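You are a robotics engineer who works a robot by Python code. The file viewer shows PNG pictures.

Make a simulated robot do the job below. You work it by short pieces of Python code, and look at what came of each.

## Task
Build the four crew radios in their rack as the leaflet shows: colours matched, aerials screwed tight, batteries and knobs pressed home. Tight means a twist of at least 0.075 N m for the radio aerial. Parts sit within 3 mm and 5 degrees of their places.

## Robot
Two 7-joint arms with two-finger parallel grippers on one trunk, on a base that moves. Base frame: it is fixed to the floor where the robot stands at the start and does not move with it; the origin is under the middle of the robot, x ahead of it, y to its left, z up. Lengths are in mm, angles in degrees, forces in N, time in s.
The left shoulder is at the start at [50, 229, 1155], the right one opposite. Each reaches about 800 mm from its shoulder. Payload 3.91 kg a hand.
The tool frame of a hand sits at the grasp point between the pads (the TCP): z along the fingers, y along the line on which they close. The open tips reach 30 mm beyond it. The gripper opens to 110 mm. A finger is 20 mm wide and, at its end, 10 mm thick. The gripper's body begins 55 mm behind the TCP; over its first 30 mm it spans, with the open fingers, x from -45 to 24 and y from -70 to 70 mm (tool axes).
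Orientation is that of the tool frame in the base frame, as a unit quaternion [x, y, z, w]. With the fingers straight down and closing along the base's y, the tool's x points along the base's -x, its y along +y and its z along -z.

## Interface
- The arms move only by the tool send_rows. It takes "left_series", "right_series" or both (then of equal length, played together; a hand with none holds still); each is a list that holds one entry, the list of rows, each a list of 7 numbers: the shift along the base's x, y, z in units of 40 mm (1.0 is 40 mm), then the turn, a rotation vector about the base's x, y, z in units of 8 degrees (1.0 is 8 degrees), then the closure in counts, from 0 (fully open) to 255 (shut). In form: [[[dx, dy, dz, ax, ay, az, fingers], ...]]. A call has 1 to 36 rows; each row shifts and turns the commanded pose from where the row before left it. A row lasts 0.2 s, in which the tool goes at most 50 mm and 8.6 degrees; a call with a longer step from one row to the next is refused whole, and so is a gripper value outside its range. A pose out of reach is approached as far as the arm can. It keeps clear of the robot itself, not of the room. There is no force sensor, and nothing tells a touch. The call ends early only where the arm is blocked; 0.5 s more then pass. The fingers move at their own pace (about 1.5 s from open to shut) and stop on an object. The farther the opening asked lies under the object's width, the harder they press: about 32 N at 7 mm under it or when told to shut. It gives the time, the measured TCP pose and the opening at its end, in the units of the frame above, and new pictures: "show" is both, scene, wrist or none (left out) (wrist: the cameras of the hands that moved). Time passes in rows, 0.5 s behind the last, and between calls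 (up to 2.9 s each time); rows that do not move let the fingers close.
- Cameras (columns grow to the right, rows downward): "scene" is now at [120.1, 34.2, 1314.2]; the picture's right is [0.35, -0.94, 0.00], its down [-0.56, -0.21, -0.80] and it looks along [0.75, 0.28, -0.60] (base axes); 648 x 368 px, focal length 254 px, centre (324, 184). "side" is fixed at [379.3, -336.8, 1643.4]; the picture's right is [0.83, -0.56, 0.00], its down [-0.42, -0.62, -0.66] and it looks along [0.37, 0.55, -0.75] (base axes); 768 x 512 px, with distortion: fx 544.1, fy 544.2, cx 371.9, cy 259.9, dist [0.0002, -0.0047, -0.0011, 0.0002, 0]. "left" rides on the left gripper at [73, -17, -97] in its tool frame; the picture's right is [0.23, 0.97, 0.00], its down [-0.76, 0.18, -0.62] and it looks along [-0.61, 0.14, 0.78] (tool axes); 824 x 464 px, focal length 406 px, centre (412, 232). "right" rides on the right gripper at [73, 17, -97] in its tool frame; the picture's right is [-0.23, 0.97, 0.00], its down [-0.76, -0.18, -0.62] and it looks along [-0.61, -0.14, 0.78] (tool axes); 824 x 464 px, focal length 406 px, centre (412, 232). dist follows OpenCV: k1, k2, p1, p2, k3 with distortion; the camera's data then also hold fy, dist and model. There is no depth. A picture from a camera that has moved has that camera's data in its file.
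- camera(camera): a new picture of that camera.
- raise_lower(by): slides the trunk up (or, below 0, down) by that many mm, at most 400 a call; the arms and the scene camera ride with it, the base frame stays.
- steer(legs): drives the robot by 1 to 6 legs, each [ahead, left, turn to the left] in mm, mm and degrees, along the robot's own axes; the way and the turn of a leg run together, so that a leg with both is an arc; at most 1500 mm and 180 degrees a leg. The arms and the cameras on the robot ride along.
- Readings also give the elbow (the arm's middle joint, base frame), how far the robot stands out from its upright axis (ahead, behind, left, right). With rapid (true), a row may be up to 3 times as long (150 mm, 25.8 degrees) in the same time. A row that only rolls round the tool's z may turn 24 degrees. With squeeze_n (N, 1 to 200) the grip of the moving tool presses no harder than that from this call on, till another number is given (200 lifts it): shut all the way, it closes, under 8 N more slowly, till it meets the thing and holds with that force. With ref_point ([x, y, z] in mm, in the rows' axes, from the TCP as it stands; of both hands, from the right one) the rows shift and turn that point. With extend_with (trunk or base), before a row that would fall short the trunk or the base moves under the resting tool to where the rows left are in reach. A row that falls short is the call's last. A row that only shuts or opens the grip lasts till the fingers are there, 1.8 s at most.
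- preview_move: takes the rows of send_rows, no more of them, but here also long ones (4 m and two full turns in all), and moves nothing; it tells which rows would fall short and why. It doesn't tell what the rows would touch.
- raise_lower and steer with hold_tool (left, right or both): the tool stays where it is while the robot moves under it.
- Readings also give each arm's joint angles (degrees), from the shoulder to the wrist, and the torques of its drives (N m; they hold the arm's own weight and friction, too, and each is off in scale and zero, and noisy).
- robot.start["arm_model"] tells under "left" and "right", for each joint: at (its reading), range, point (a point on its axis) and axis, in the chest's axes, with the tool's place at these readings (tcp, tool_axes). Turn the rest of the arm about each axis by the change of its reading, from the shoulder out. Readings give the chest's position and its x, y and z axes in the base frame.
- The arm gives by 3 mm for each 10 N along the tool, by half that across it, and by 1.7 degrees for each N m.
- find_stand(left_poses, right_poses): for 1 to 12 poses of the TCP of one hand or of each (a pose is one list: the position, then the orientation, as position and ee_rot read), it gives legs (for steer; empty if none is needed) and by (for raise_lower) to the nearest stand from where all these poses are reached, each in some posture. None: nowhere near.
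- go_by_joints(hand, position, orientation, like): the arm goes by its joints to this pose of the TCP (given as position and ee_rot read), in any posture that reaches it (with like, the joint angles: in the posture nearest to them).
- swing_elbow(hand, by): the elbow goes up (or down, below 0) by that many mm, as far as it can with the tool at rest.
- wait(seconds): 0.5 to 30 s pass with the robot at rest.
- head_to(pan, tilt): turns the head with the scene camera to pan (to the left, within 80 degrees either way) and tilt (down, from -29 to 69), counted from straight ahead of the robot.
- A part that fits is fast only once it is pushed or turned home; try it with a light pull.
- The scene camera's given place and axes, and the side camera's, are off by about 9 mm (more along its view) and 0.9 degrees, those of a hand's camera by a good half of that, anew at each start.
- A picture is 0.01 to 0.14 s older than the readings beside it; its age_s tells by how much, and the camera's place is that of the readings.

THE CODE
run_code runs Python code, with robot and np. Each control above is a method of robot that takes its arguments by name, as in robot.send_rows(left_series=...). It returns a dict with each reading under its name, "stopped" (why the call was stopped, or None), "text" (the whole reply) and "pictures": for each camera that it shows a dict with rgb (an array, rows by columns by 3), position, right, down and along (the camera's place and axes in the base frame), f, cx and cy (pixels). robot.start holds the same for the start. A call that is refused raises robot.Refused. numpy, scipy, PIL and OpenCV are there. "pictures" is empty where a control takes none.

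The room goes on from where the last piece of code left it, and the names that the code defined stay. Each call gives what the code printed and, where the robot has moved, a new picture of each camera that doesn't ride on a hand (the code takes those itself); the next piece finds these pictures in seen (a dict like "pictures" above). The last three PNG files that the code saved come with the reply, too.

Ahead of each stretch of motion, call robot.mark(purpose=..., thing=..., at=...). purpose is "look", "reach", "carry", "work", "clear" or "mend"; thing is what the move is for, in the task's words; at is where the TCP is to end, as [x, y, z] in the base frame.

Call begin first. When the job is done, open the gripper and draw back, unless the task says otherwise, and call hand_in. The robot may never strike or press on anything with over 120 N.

Request:
begin()

```text
The code runs in /workdir/runs/start0.
time: 0.0
left_position: [406.2, 277.3, 1106.3]
left_ee_rot: [0.0, 1.0, 0.001, 0.0]
left_finger_gap: 109.8
left_joint angles: [90.4, 58.1, -63.5, 109.1, -80.4, 115.2, -126.8]
left_joint torques: [10.24, 1.08, 5.12, -0.78, 0.19, -0.16, -0.04]
left_elbow: [232.1, 481.5, 1166.6]
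right_position: [414.1, -33.9, 1139.8]
right_ee_rot: [0.0, 1.0, 0.0, -0.001]
right_finger_gap: 109.8
right_joint angles: [97.4, 16.3, -66.8, 93.0, -80.8, 114.6, -99.8]
right_joint torques: [9.67, 1.14, 3.52, 0.48, -0.1, -0.16, -0.03]
right_elbow: [348.0, -297.6, 1201.1]
trunk travel left (down, up): [-375.0, 128.0]
robot x, y, heading: [3.8, 0.8, -0.0]
stands out: [460.0, 295.0, 553.0, 364.0]
chest position: [0.3, -0.4, 1155.0]
chest axes: [[1.0, 0.0, 0.0], [0.0, 1.0, 0.0], [0.0, 0.0, 1.0]]
head pan, tilt: [20.6, 37.1]
at 0 s; pictures: scene, side
```

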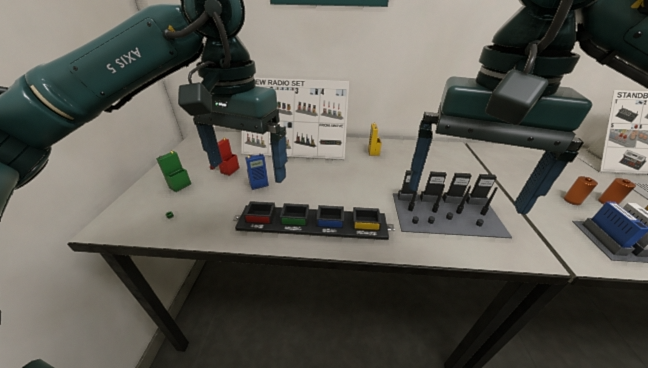

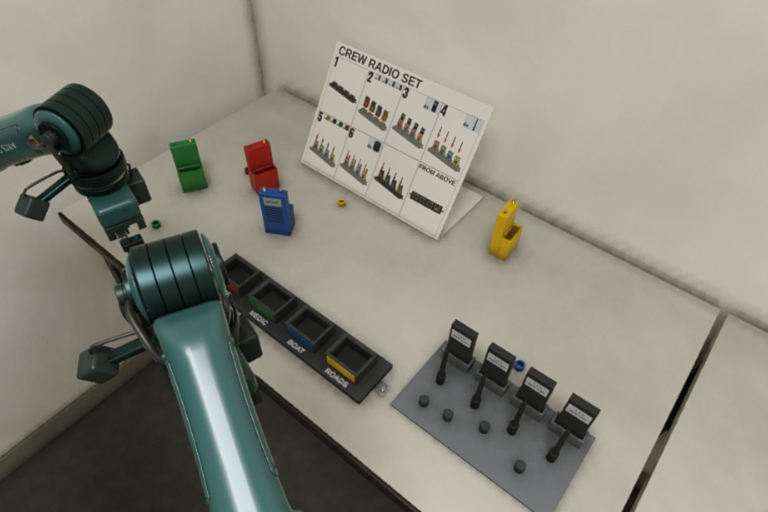

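```python
import numpy as np, cv2, json
from PIL import Image
print(robot.start.keys())
print(robot.start['arm_model'])
P={}
for c in ['scene','side','left','right']:
    r=robot.camera(camera=c)
    p=r['pictures'][c]; P[c]=p
    print(c,{k:v for k,v in p.items() if k!='rgb'})
def save(p,name,s=2,box=None):
    im=Image.fromarray(p['rgb'] if isinstance(p,dict) else p)
    if box: im=im.crop(box)
    im=im.resize((int(im.width*s),int(im.height*s)),Image.LANCZOS); im.save(name)
save(P['left'],'l.png',1.5); save(P['right'],'r.png',1.5); save(P['side'],'s.png',5,(290,30,510,250))
```

```text
dict_keys(['stopped', 'text', 'time', 'left_position', 'left_ee_rot', 'left_finger_gap', 'left_joint angles', 'left_joint torques', 'left_elbow', 'right_position', 'right_ee_rot', 'right_finger_gap', 'right_joint angles', 'right_joint torques', 'right_elbow', 'trunk travel left (down, up)', 'robot x, y, heading', 'stands out', 'chest position', 'chest axes', 'head pan, tilt', 'pictures', 'arm_model'])
{'left': {'at': [90.44, 58.14, -63.53, 109.07, -80.36, 115.16, -126.83], 'range': [[-66.0, 170.0], [-23.0, 147.0], [-147.0, 147.0], [2.0, 144.0], [-164.0, 164.0], [-115.0, 115.0], [-172.0, 172.0]], 'point': [[50.0, 164.6, 0.0], [50.0, 229.0, 0.0], [99.1, 308.0, 0.4], [228.8, 482.8, 10.3], [295.8, 426.3, 54.1], [406.6, 278.6, 140.9], [406.6, 278.6, 85.9]], 'axis': [[0.0, -1.0, 0.0], [-0.0076, 0.0, 1.0], [-0.5278, -0.8493, -0.004], [0.3854, -0.2353, -0.8923], [-0.5429, 0.7241, -0.4254], [0.8001, 0.5998, -0.0002], [0.0, 0.0003, 1.0]], 'slides': [False, False, False, False, False, False, False], 'tcp': [406.6, 278.5, -49.1], 'tool_axes': [[-1.0, -0.0005, 0.0], [-0.0005, 1.0, -0.0003], [0.0, -0.0003, -1.0]]}, 'right': {'at': [97.43, 16.26, -66.85, 92.96, -80.81, 114.61, -99.84], 'range': [[-66.0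, 170.0], [-23.0, 147.0], [-147.0, 147.0], [2.0, 144.0], [-164.0, 164.0], [-115.0, 115.0], [-172.0, 172.0]], 'point': [[50.0, -164.6, 0.0], [50.0, -229.0, 0.0], [138.5, -255.0, 11.5], [349.2, -298.2, 46.9], [383.3, -216.8, 89.8], [415.0, -34.1, 174.7], [415.0, -34.1, 119.7]], 'axis': [[0.0, -1.0, 0.0], [0.1293, 0.0, -0.9916], [0.9519, -0.2801, 0.1241], [-0.228, -0.3774, 0.8975], [0.1552, 0.8959, 0.4162], [-0.9853, 0.1709, -0.0005], [0.0004, -0.0003, -1.0]], 'slides': [False, False, False, False, False, False, False], 'tcp': [415.0, -34.1, -15.3], 'tool_axes': [[-1.0, 0.0, -0.0004], [0.0, 1.0, -0.0003], [0.0004, -0.0003, -1.0]]}}
scene {'position': array([ 120.1,   34.2, 1314.2]), 'right': array([ 0.3518, -0.9361,  0.    ]), 'down': array([-0.565 , -0.2123, -0.7973]), 'along': array([ 0.7463,  0.2805, -0.6036]), 'f': 254.1, 'cx': 324.0, 'cy': 184.0, 'age_s': 0.02}
side {'position': array([ 379.3, -336.8, 1643.4]), 'right': array([ 0.8279, -0.5608,  0.    ]), 'down': array([-0.4195, -0.6193, -0.6637]), 'along': array([ 0.3722,  0.5495, -0.748 ]), 'f': 544.1, 'cx': 371.9, 'cy': 259.9, 'fy': 544.2, 'dist': array([ 0.0002, -0.0047, -0.0011,  0.0002,  0.    ]), 'model': 'radial', 'age_s': 0.019}
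left {'position': array([ 333.7,  260.4, 1202.9]), 'right': array([-2.281e-01,  9.736e-01,  7.000e-04]), 'down': array([0.7615, 0.178 , 0.6232]), 'along': array([ 0.6066,  0.1427, -0.7821]), 'f': 406.5, 'cx': 412.0, 'cy': 232.0, 'age_s': 0.014}
right {'position': array([ 342. ,  -17.8, 1238.4]), 'right': array([2.279e-01, 9.736e-01, 2.000e-04]), 'down': array([ 0.7612, -0.1783,  0.6235]), 'along': array([ 0.6071, -0.1419, -0.7818]), 'f': 406.5, 'cx': 412.0, 'cy': 232.0, 'age_s': 0.04}
at 0 s; pictures: l.png, r.png, s.png
```

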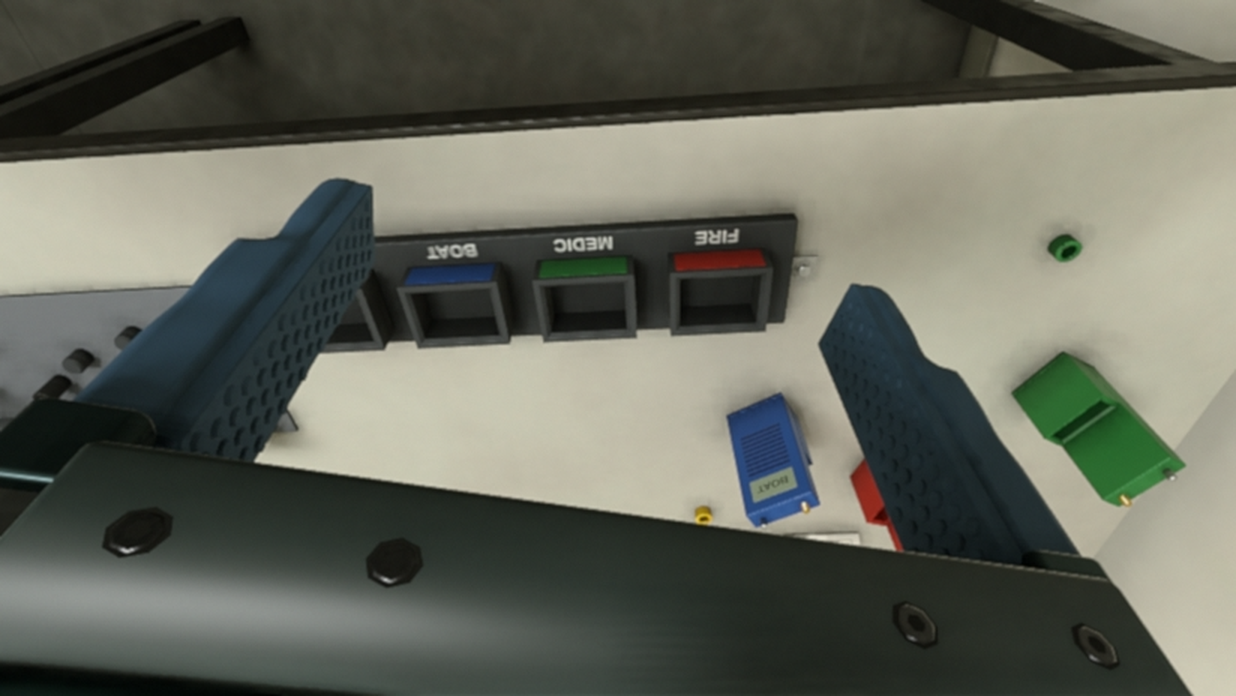

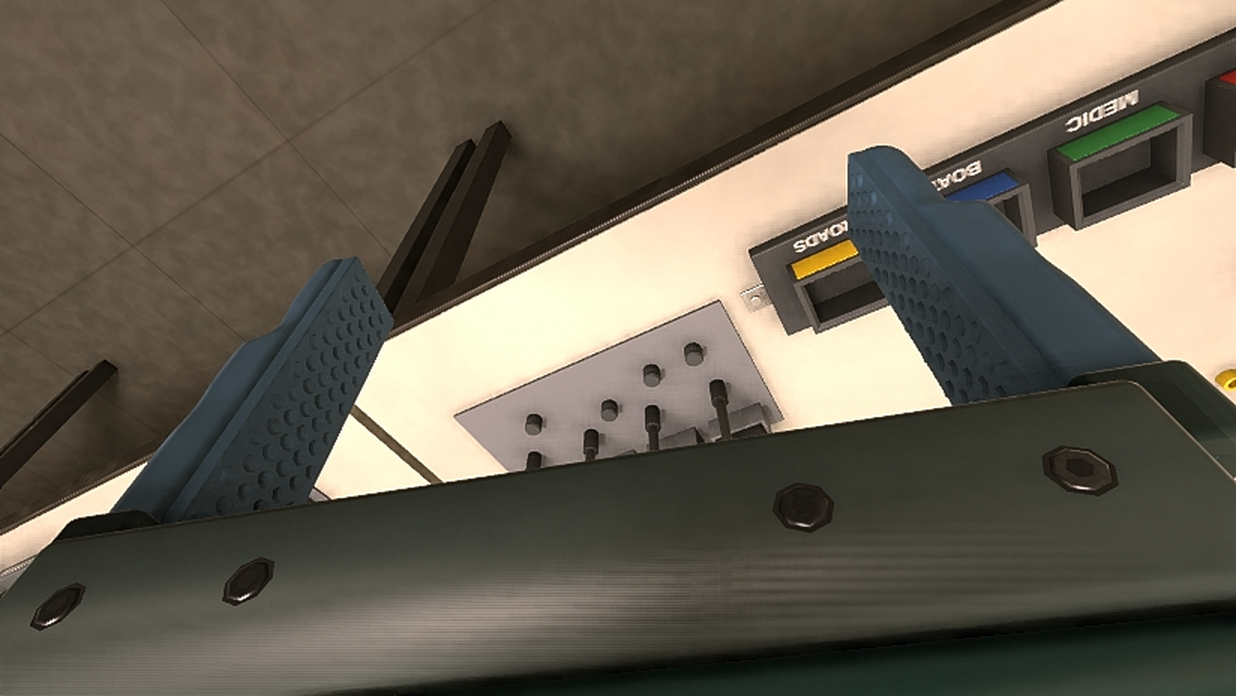

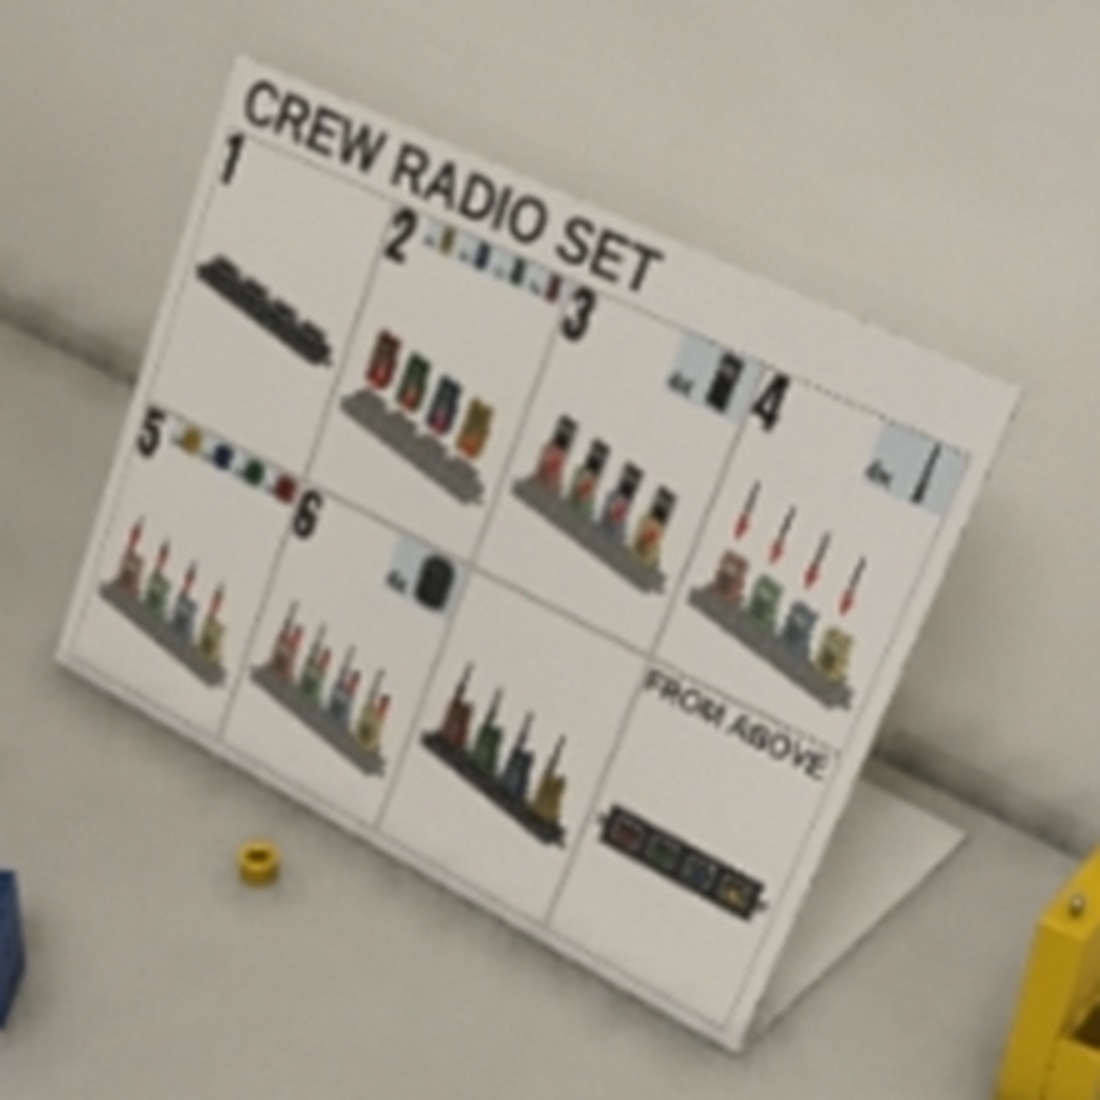

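```python
save(P['side'],'a.png',5,(110,110,370,290)); save(P['side'],'b.png',4.5,(370,290,630,512)); save(P['scene'],'c.png',3.2,(130,60,530,260))
```

```text
at 0 s; pictures: a.png, b.png, c.png
```

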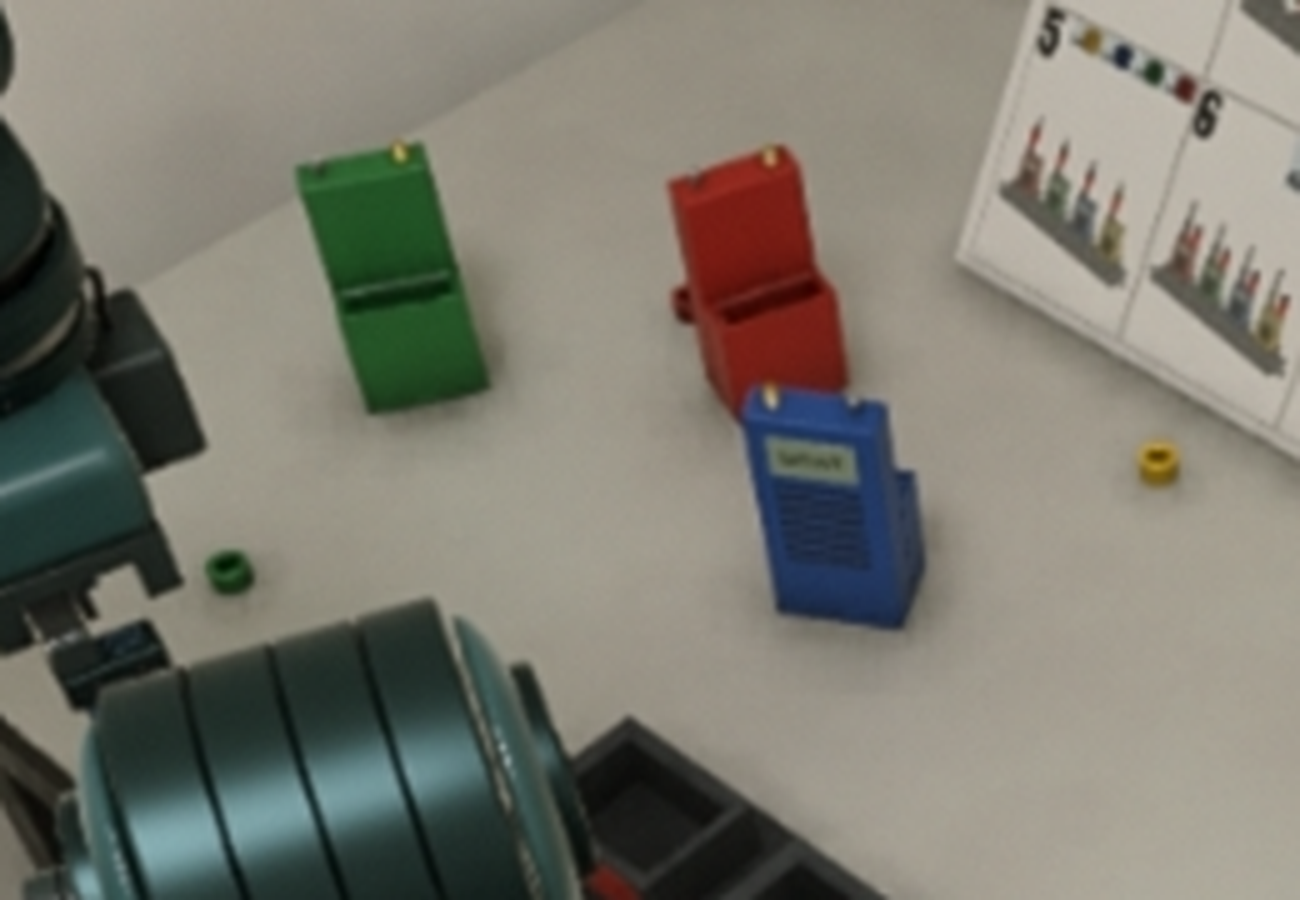

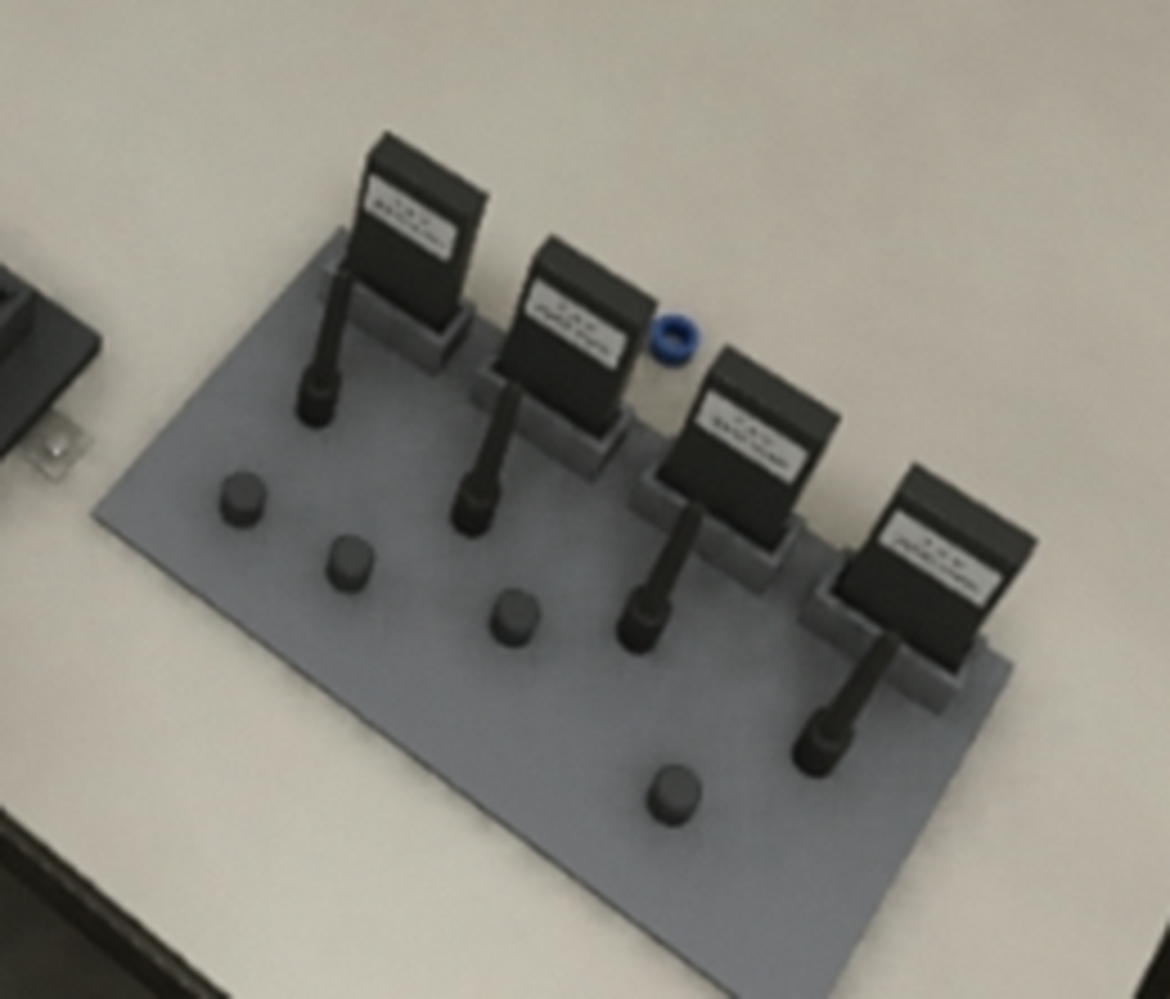

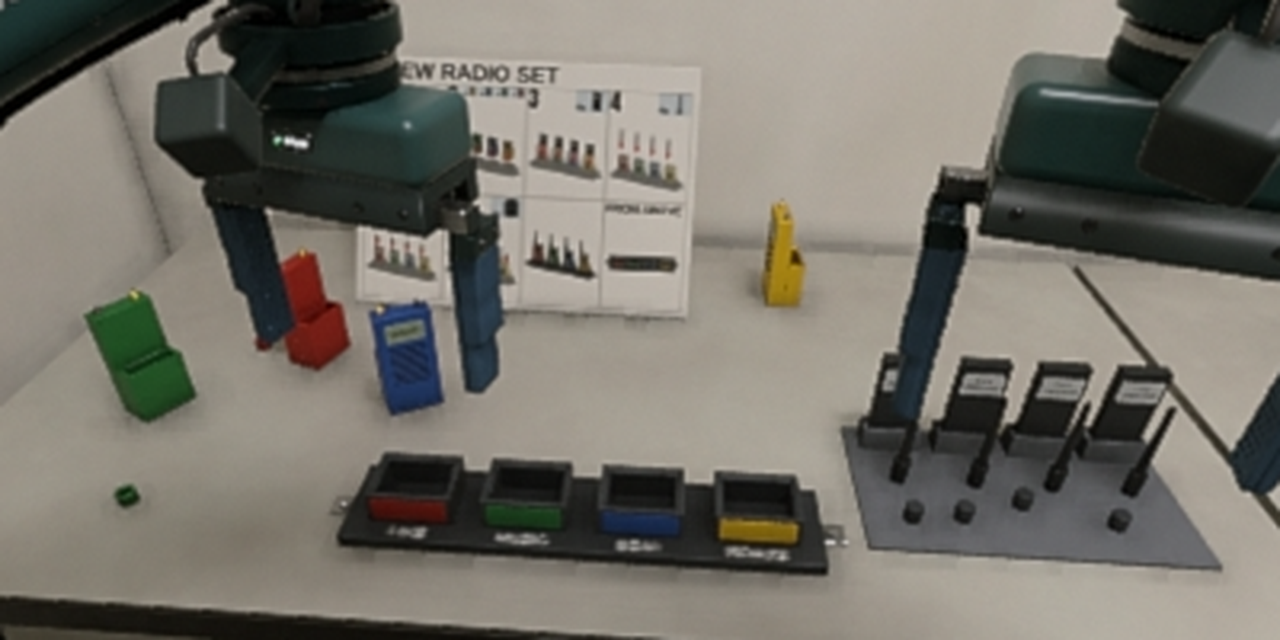

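```python
from PIL import ImageDraw
from scipy.spatial.transform import Rotation as Rot
import pickle
def ray(p,u,v):
    if 'dist' in p:
        K=np.array([[p['f'],0,p['cx']],[0,p['fy'],p['cy']],[0,0,1]])
        x,y=cv2.undistortPoints(np.array([[[u,v]]],float),K,np.array(p['dist']))[0,0]
    else: x,y=(u-p['cx'])/p['f'],(v-p['cy'])/p['f']
    d=x*np.array(p['right'])+y*np.array(p['down'])+np.array(p['along'])
    return np.array(p['position'],float),d/np.linalg.norm(d)
def proj(p,X):
    X=np.asarray(X,float); d=X-np.array(p['position'])
    x=d@p['right']; y=d@p['down']; z=d@p['along']; x=x/z;y=y/z
    if 'dist' in p:
        k1,k2,p1,p2,k3=p['dist']; r2=x*x+y*y; s=1+k1*r2+k2*r2*r2+k3*r2**3
        x,y=x*s+2*p1*x*y+p2*(r2+2*x*x), y*s+p1*(r2+2*y*y)+2*p2*x*y
    return np.stack([p['f']*x+p['cx'],p.get('fy',p['f'])*y+p['cy']],-1)
def tri(obs):
    A=np.zeros((3,3));b=np.zeros(3)
    for p,u,v in obs:
        o,d=ray(p,u,v); M=np.eye(3)-np.outer(d,d); A+=M;b+=M@o
    X=np.linalg.solve(A,b)
    return X,[np.round(proj(p,X)-[u,v],1).tolist() for p,u,v in obs]
def onz(p,u,v,z):
    o,d=ray(p,u,v); return o+d*(z-o[2])/d[2]
def zoom(p,box,s,name=None,step=10,pts=None,lines=None,gam=1.0,grid=True):
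    # continuous pixel coords: pixel i spans [i,i+1]
    a=p['rgb'] if isinstance(p,dict) else p
    if gam!=1: a=(255*(a/255.)**gam).astype(np.uint8)
    im=Image.fromarray(a).crop(box); im=im.resize((int(im.width*s),int(im.height*s)),Image.BICUBIC)
    d=ImageDraw.Draw(im)
    if grid:
        for u in range((box[0]//step+1)*step,box[2],step):
            x=(u-box[0])*s; d.line([(x,0),(x,8)],fill=(255,0,255)); 
            if u%(2*step)==0 or s*step>45: d.text((x-8,10),str(u),fill=(255,0,255))
        for v in range((box[1]//step+1)*step,box[3],step):
            y=(v-box[1])*s; d.line([(0,y),(8,y)],fill=(255,0,255)); 
            if v%(2*step)==0 or s*step>45: d.text((10,y-5),str(v),fill=(255,0,255))
    if pts is not None:
        for u,v in pts:
            x=(u-box[0])*s;y=(v-box[1])*s; d.line([(x-4,y),(x+4,y)],fill=(0,255,255)); d.line([(x,y-4),(x,y+4)],fill=(0,255,255))
    if lines is not None:
        for L in lines:
            d.line([((u-box[0])*s,(v-box[1])*s) for u,v in L],fill=(0,255,255))
    if name: im.save(name)
    return im
P0=dict(P)
zoom(P['left'],(220,120,560,250),4.5,'a.png',gam=0.7)
zoom(P['side'],(210,240,410,420),6,'b.png',gam=0.7)
zoom(P['right'],(470,20,824,250),4,'c.png',gam=0.8)
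```

```text
at 0 s; pictures: a.png, b.png, c.png
```

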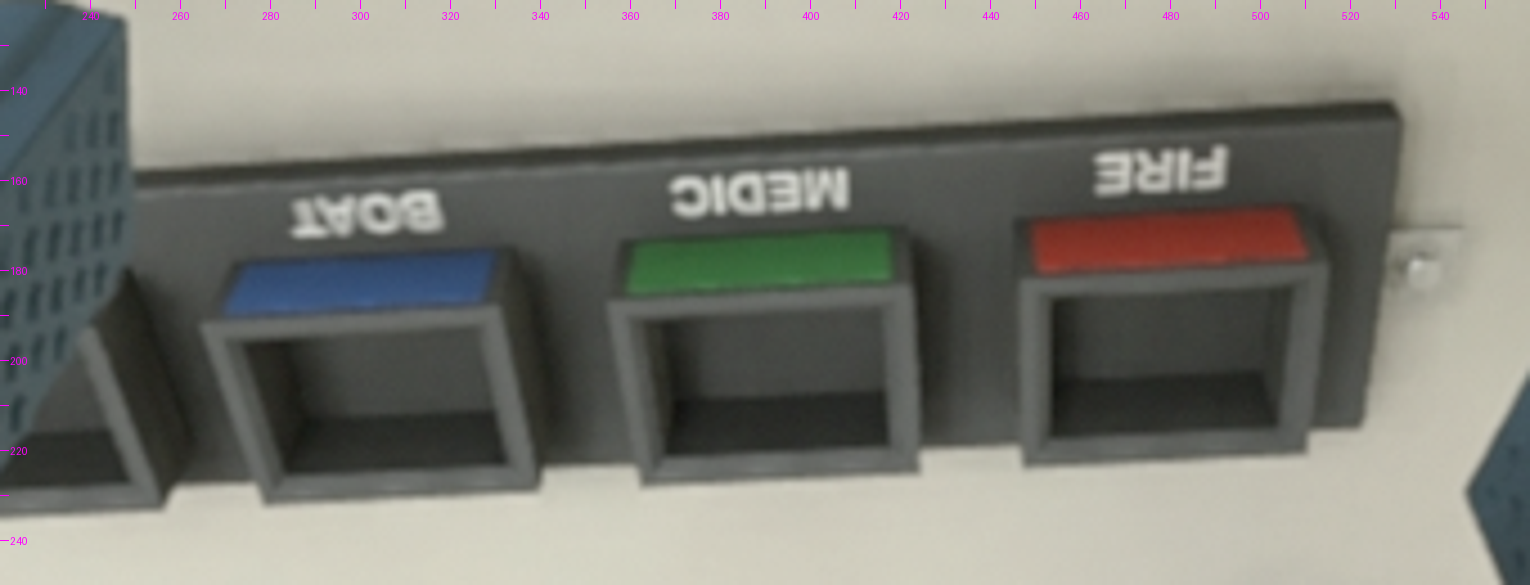

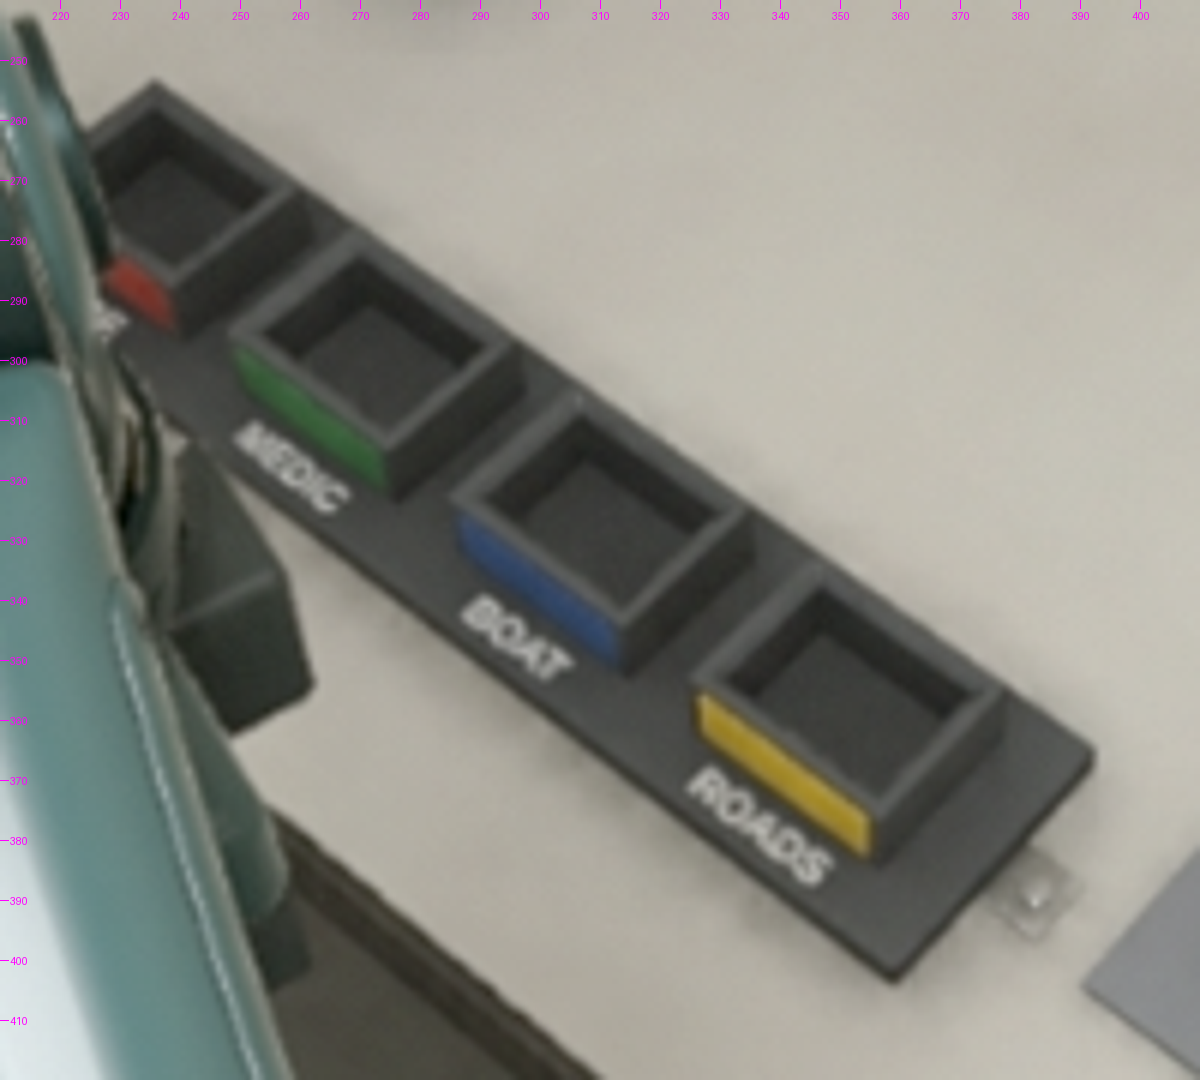

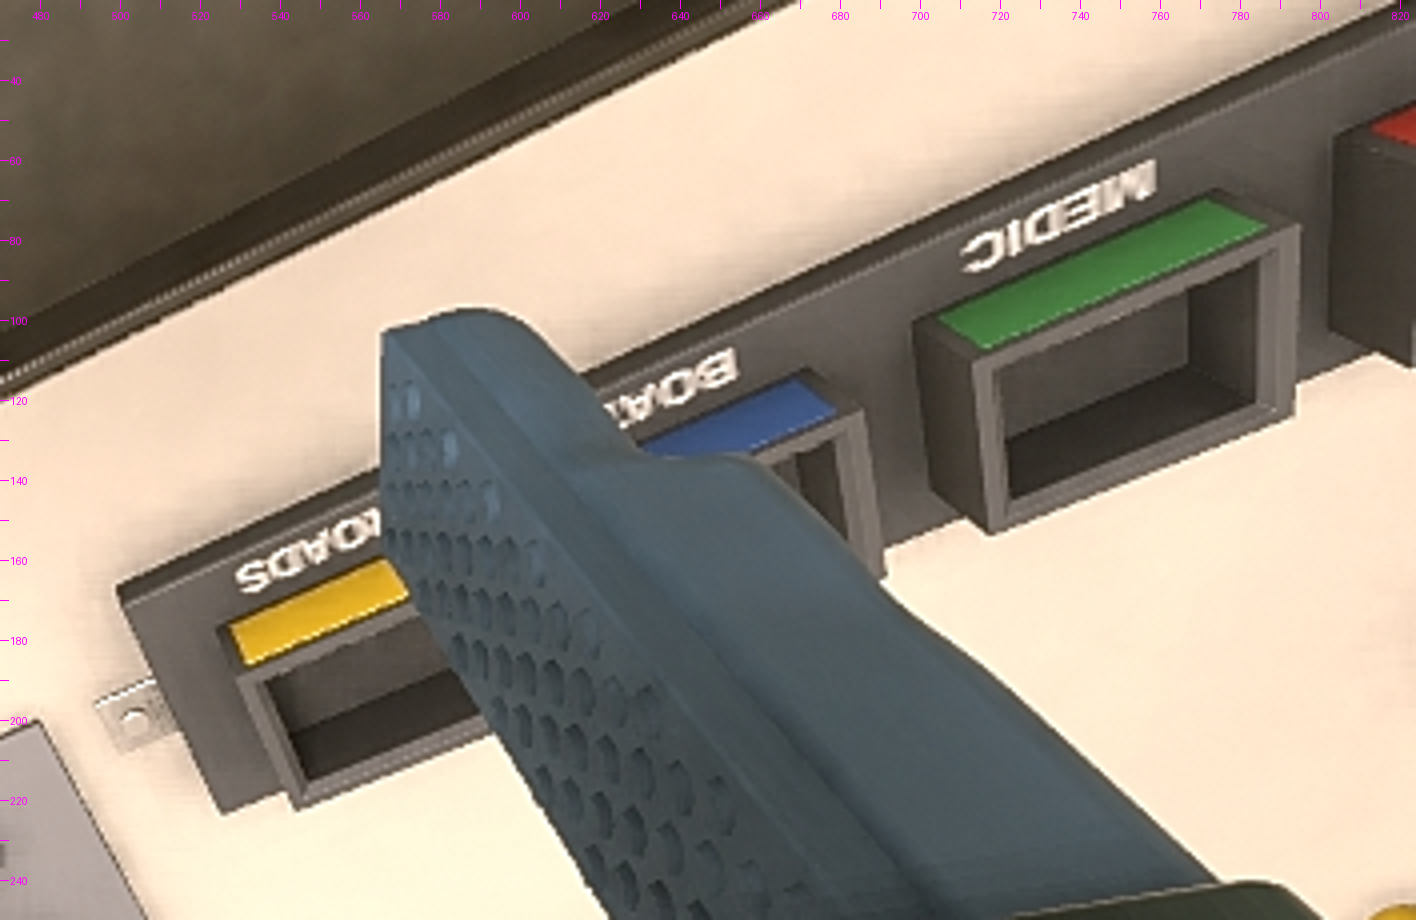

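```python
L,R,S,C=P0['left'],P0['right'],P0['side'],P0['scene']
def zl(x,y): return (x/4.5+220,y/4.5+120)
def zr(x,y): return (x/4+470,y/4+20)
def zs(x,y): return (x/6+210,y/6+240)
for n,a,b,c in [('gFL',(910,283),(1299,226),(229,335)),('gFR',(608,300),(972,362),(386,449)),('gBL',(918,470),(1295,415),(355,235)),('gBR',(641,487),(990,534),(516,343))]:
    X,e=tri([(L,*zl(*a)),(R,*zr(*b)),(S,*zs(*c))]); X2,e2=tri([(L,*zl(*a)),(R,*zr(*b))]); print(n,X.round(1),e,X2.round(1),e2)
X,e=tri([(R,*zr(117,587)),(S,*zs(895,985))]);print('plate FR bottom',X,e)
X,e=tri([(R,*zr(37,719)),(S,*zs(1082,987))]);print('mat',X,e)
zoom(C,(140,130,400,250),5.5,'a.png',gam=0.8)
zoom(L,(440,130,824,380),3.8,'b.png',gam=0.8)
zoom(R,(290,190,540,330),6,'c.png',gam=0.8)
```

```text
gFL [547.5 318.2 834. ] [[-3.3, -5.0], [3.7, -5.4], [3.1, -3.7]] [557.9 324.6 824.3] [[0.0, -0.5], [0.1, 0.5]]
gFR [567.9 250.2 833.3] [[-3.3, -5.5], [4.3, -4.0], [3.3, -3.2]] [579.  254.3 822.9] [[0.1, -1.3], [0.3, 1.3]]
gBL [598.7 331.9 836.4] [[-4.1, -4.8], [3.9, -5.5], [2.8, -4.1]] [612.5 340.5 824.6] [[0.0, -0.3], [0.1, 0.3]]
gBR [621.  265.4 833.6] [[-3.9, -5.4], [3.9, -4.0], [3.0, -3.8]] [635.1 271.  822.1] [[0.1, -1.2], [0.4, 1.2]]
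plate FR bottom [600.40758199  26.69550274 806.65471155] [[-2.2, -1.7], [0.3, -2.0]]
mat [643.27394695  -2.64316268 805.68618497] [[-2.0, -1.6], [0.2, -2.0]]
at 0 s; pictures: a.png, b.png, c.png
```

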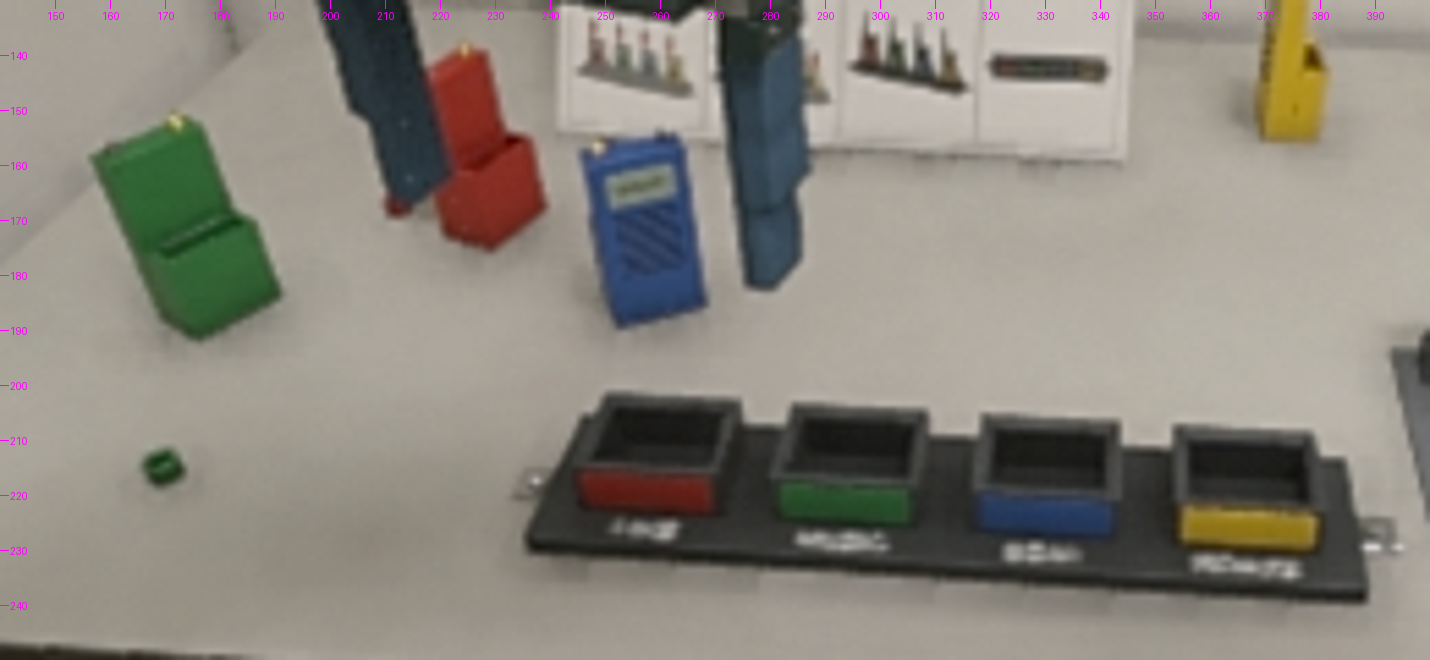

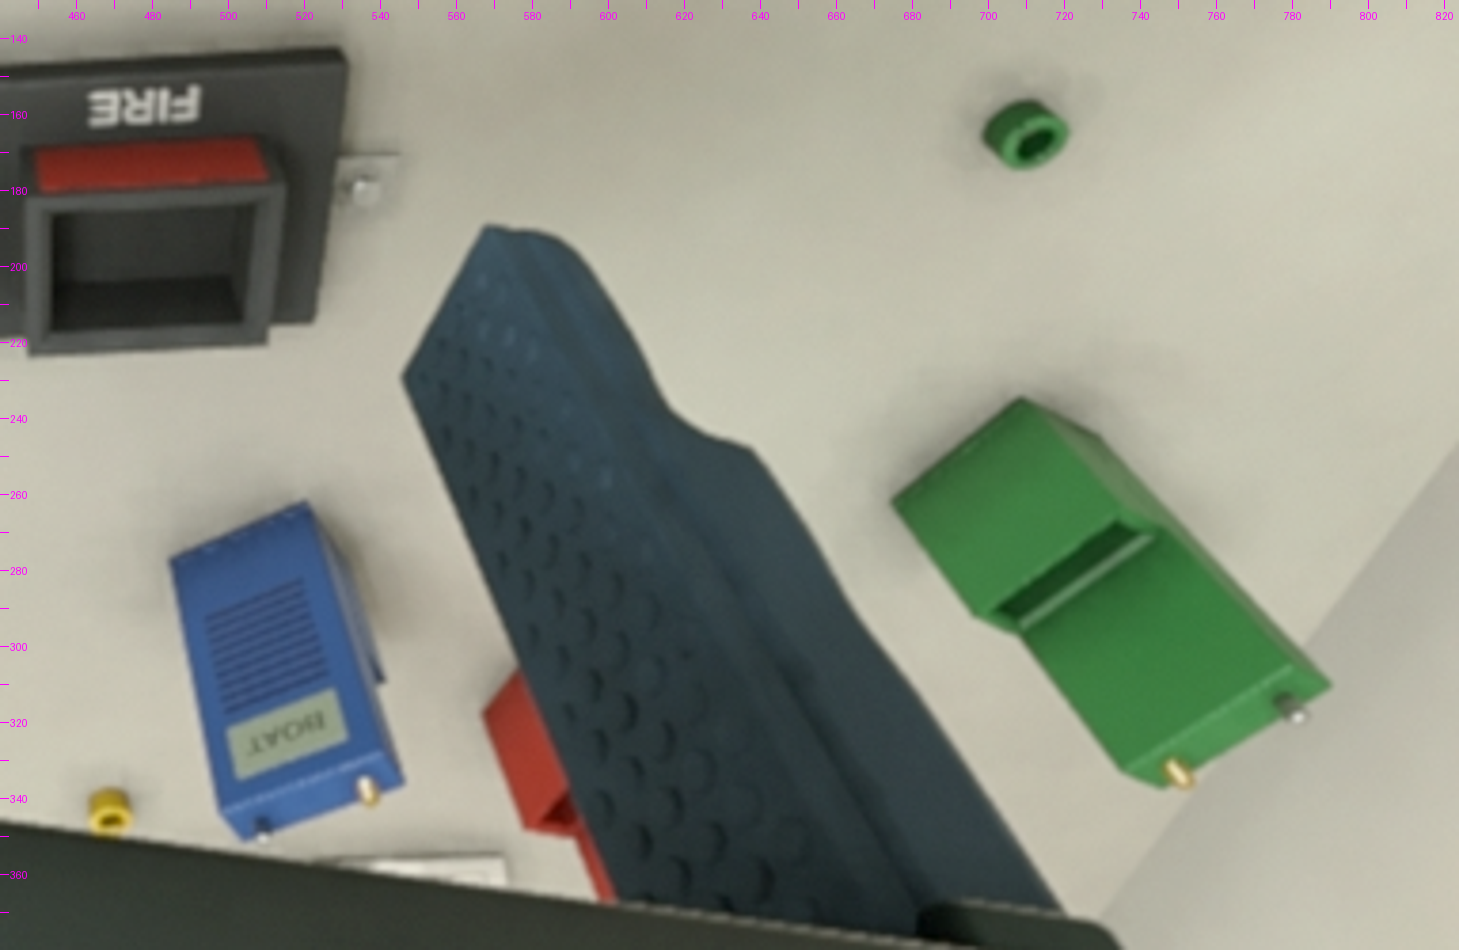

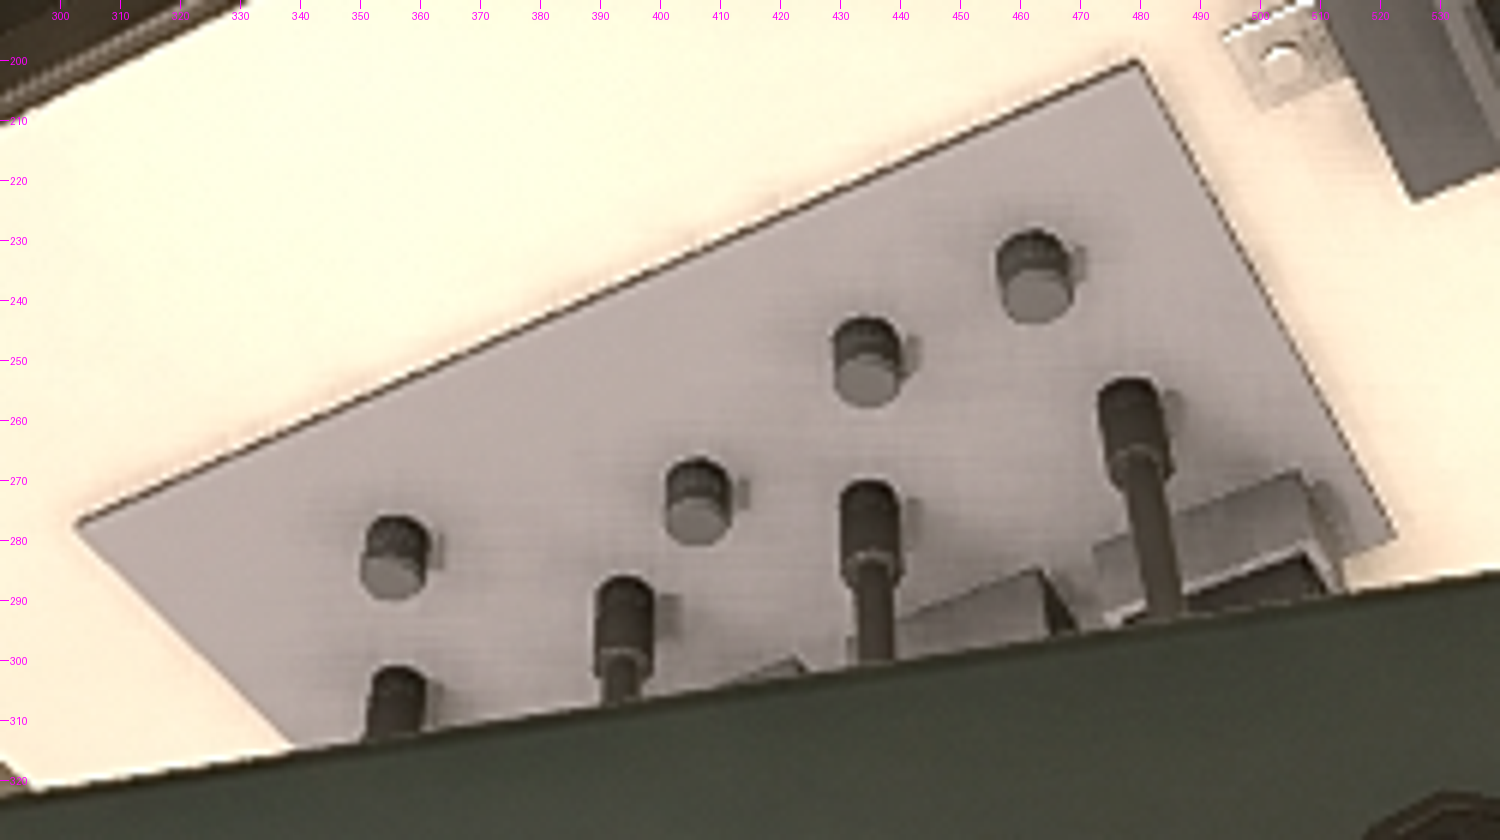

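```python
def pose(r,h): return np.array(r[h+'_position'],float),Rot.from_quat(r[h+'_ee_rot'])
print(r.keys())
print(r['text'])
for h,p in (('left',L),('right',R)):
    t,Q=pose(robot.start,h)
    M=np.array([p['right'],p['down'],p['along']])
    print(h,Q.inv().apply(p['position']-t),Q.inv().apply(M))
    pts=[t+Q.apply([sx*10,sy*55,30]) for sx in(-1,1) for sy in (-1,1)]
    uv=proj(p,np.array(pts)); print(uv)
    zoom(p,(160,80,680,280),3,h+'.png',pts=uv,gam=0.7)
```

```text
dict_keys(['stopped', 'text', 'taken', 'pictures'])
taken
left [ 72.5        -16.70676639 -96.63360677] [[ 0.2281      0.97359945  0.0012472 ]
 [-0.7615      0.17924604 -0.62284275]
 [-0.6066      0.14113552  0.78238384]]
[[253.76673309 167.19075787]
 [542.5809722  223.84166184]
 [253.27098157 114.16563335]
 [565.95590049 181.08442921]]
right [ 72.2970556   16.1        -98.45560294] [[-2.27899144e-01  9.73600000e-01 -6.55799144e-04]
 [-7.59951479e-01 -1.78300000e-01 -6.25021151e-01]
 [-6.08662384e-01 -1.41900000e-01  7.80584238e-01]]
[[283.92761156 219.15883139]
 [570.69214059 162.73084003]
 [260.91751473 176.4367108 ]
 [571.28744965 109.8046191 ]]
at 0 s; pictures: left.png, right.png
```

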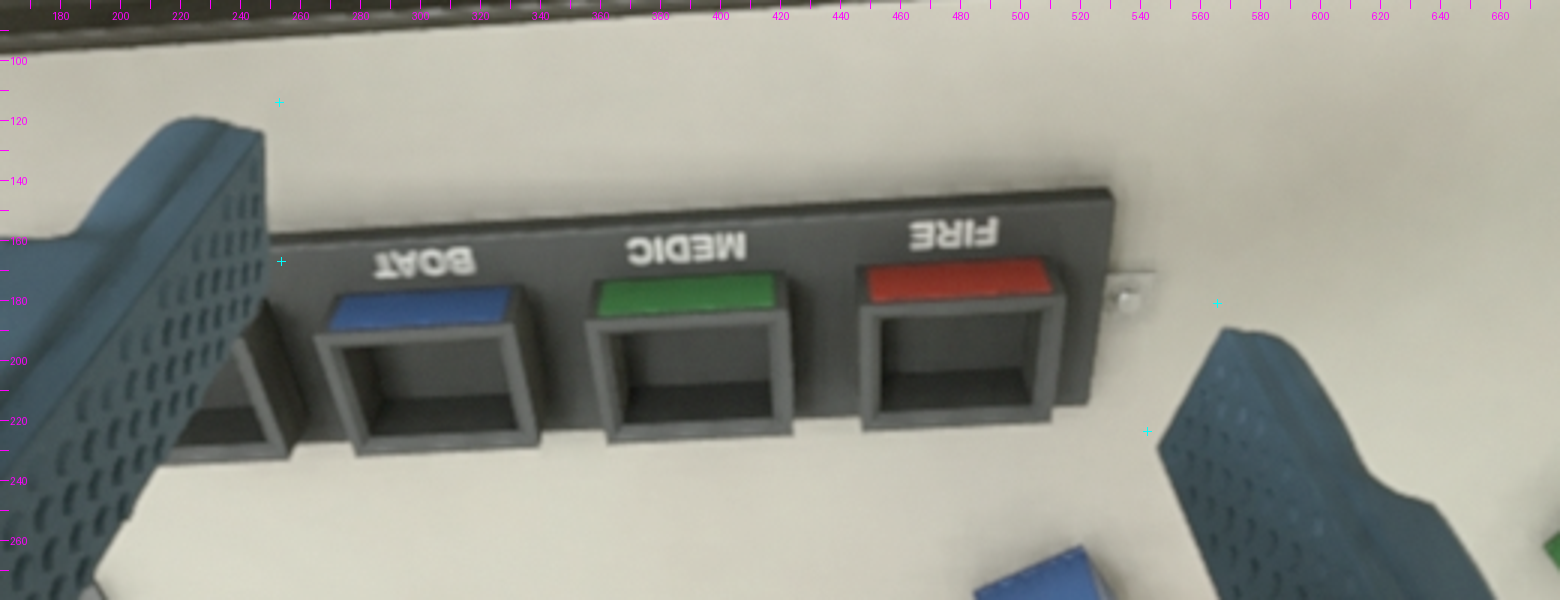

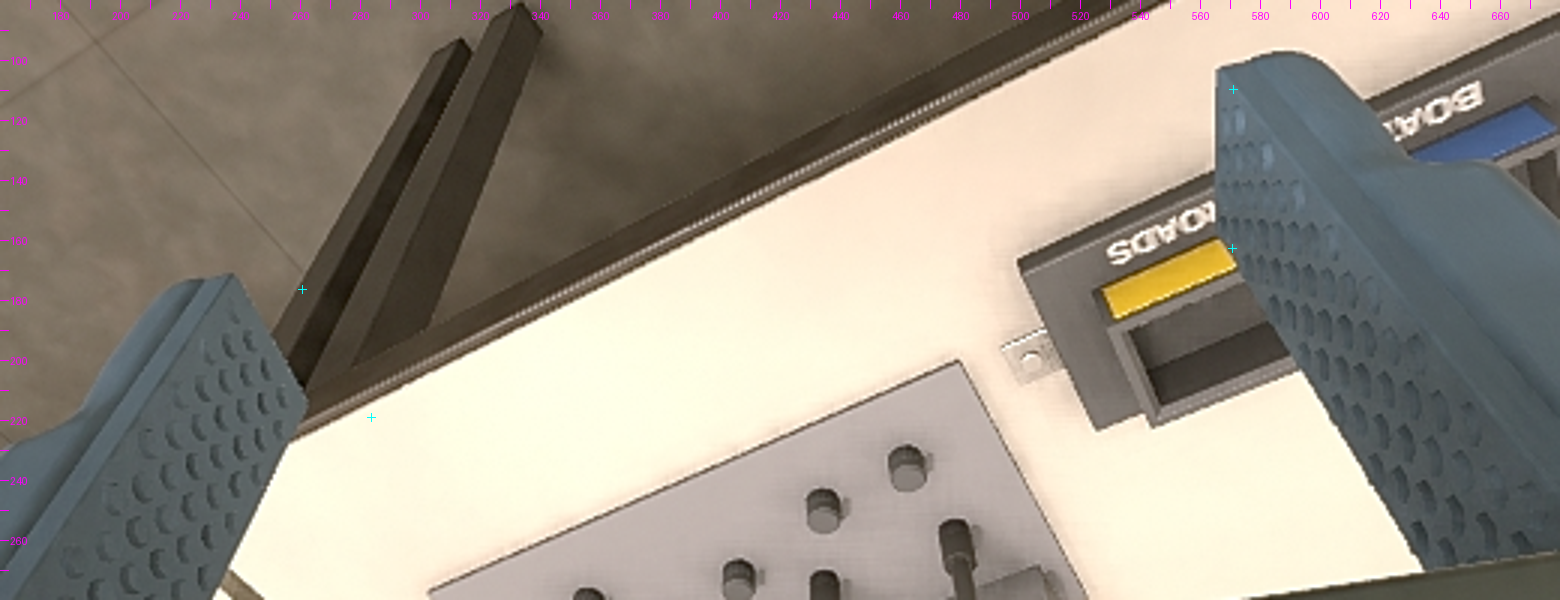

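```python
zoom(S,(140,125,360,245),6.5,'a.png',gam=0.8)
zoom(S,(380,300,620,512),5,'b.png',gam=0.7)
zoom(C,(350,110,530,250),7,'c.png',gam=0.8)
```

```text
at 0 s; pictures: a.png, b.png, c.png
```

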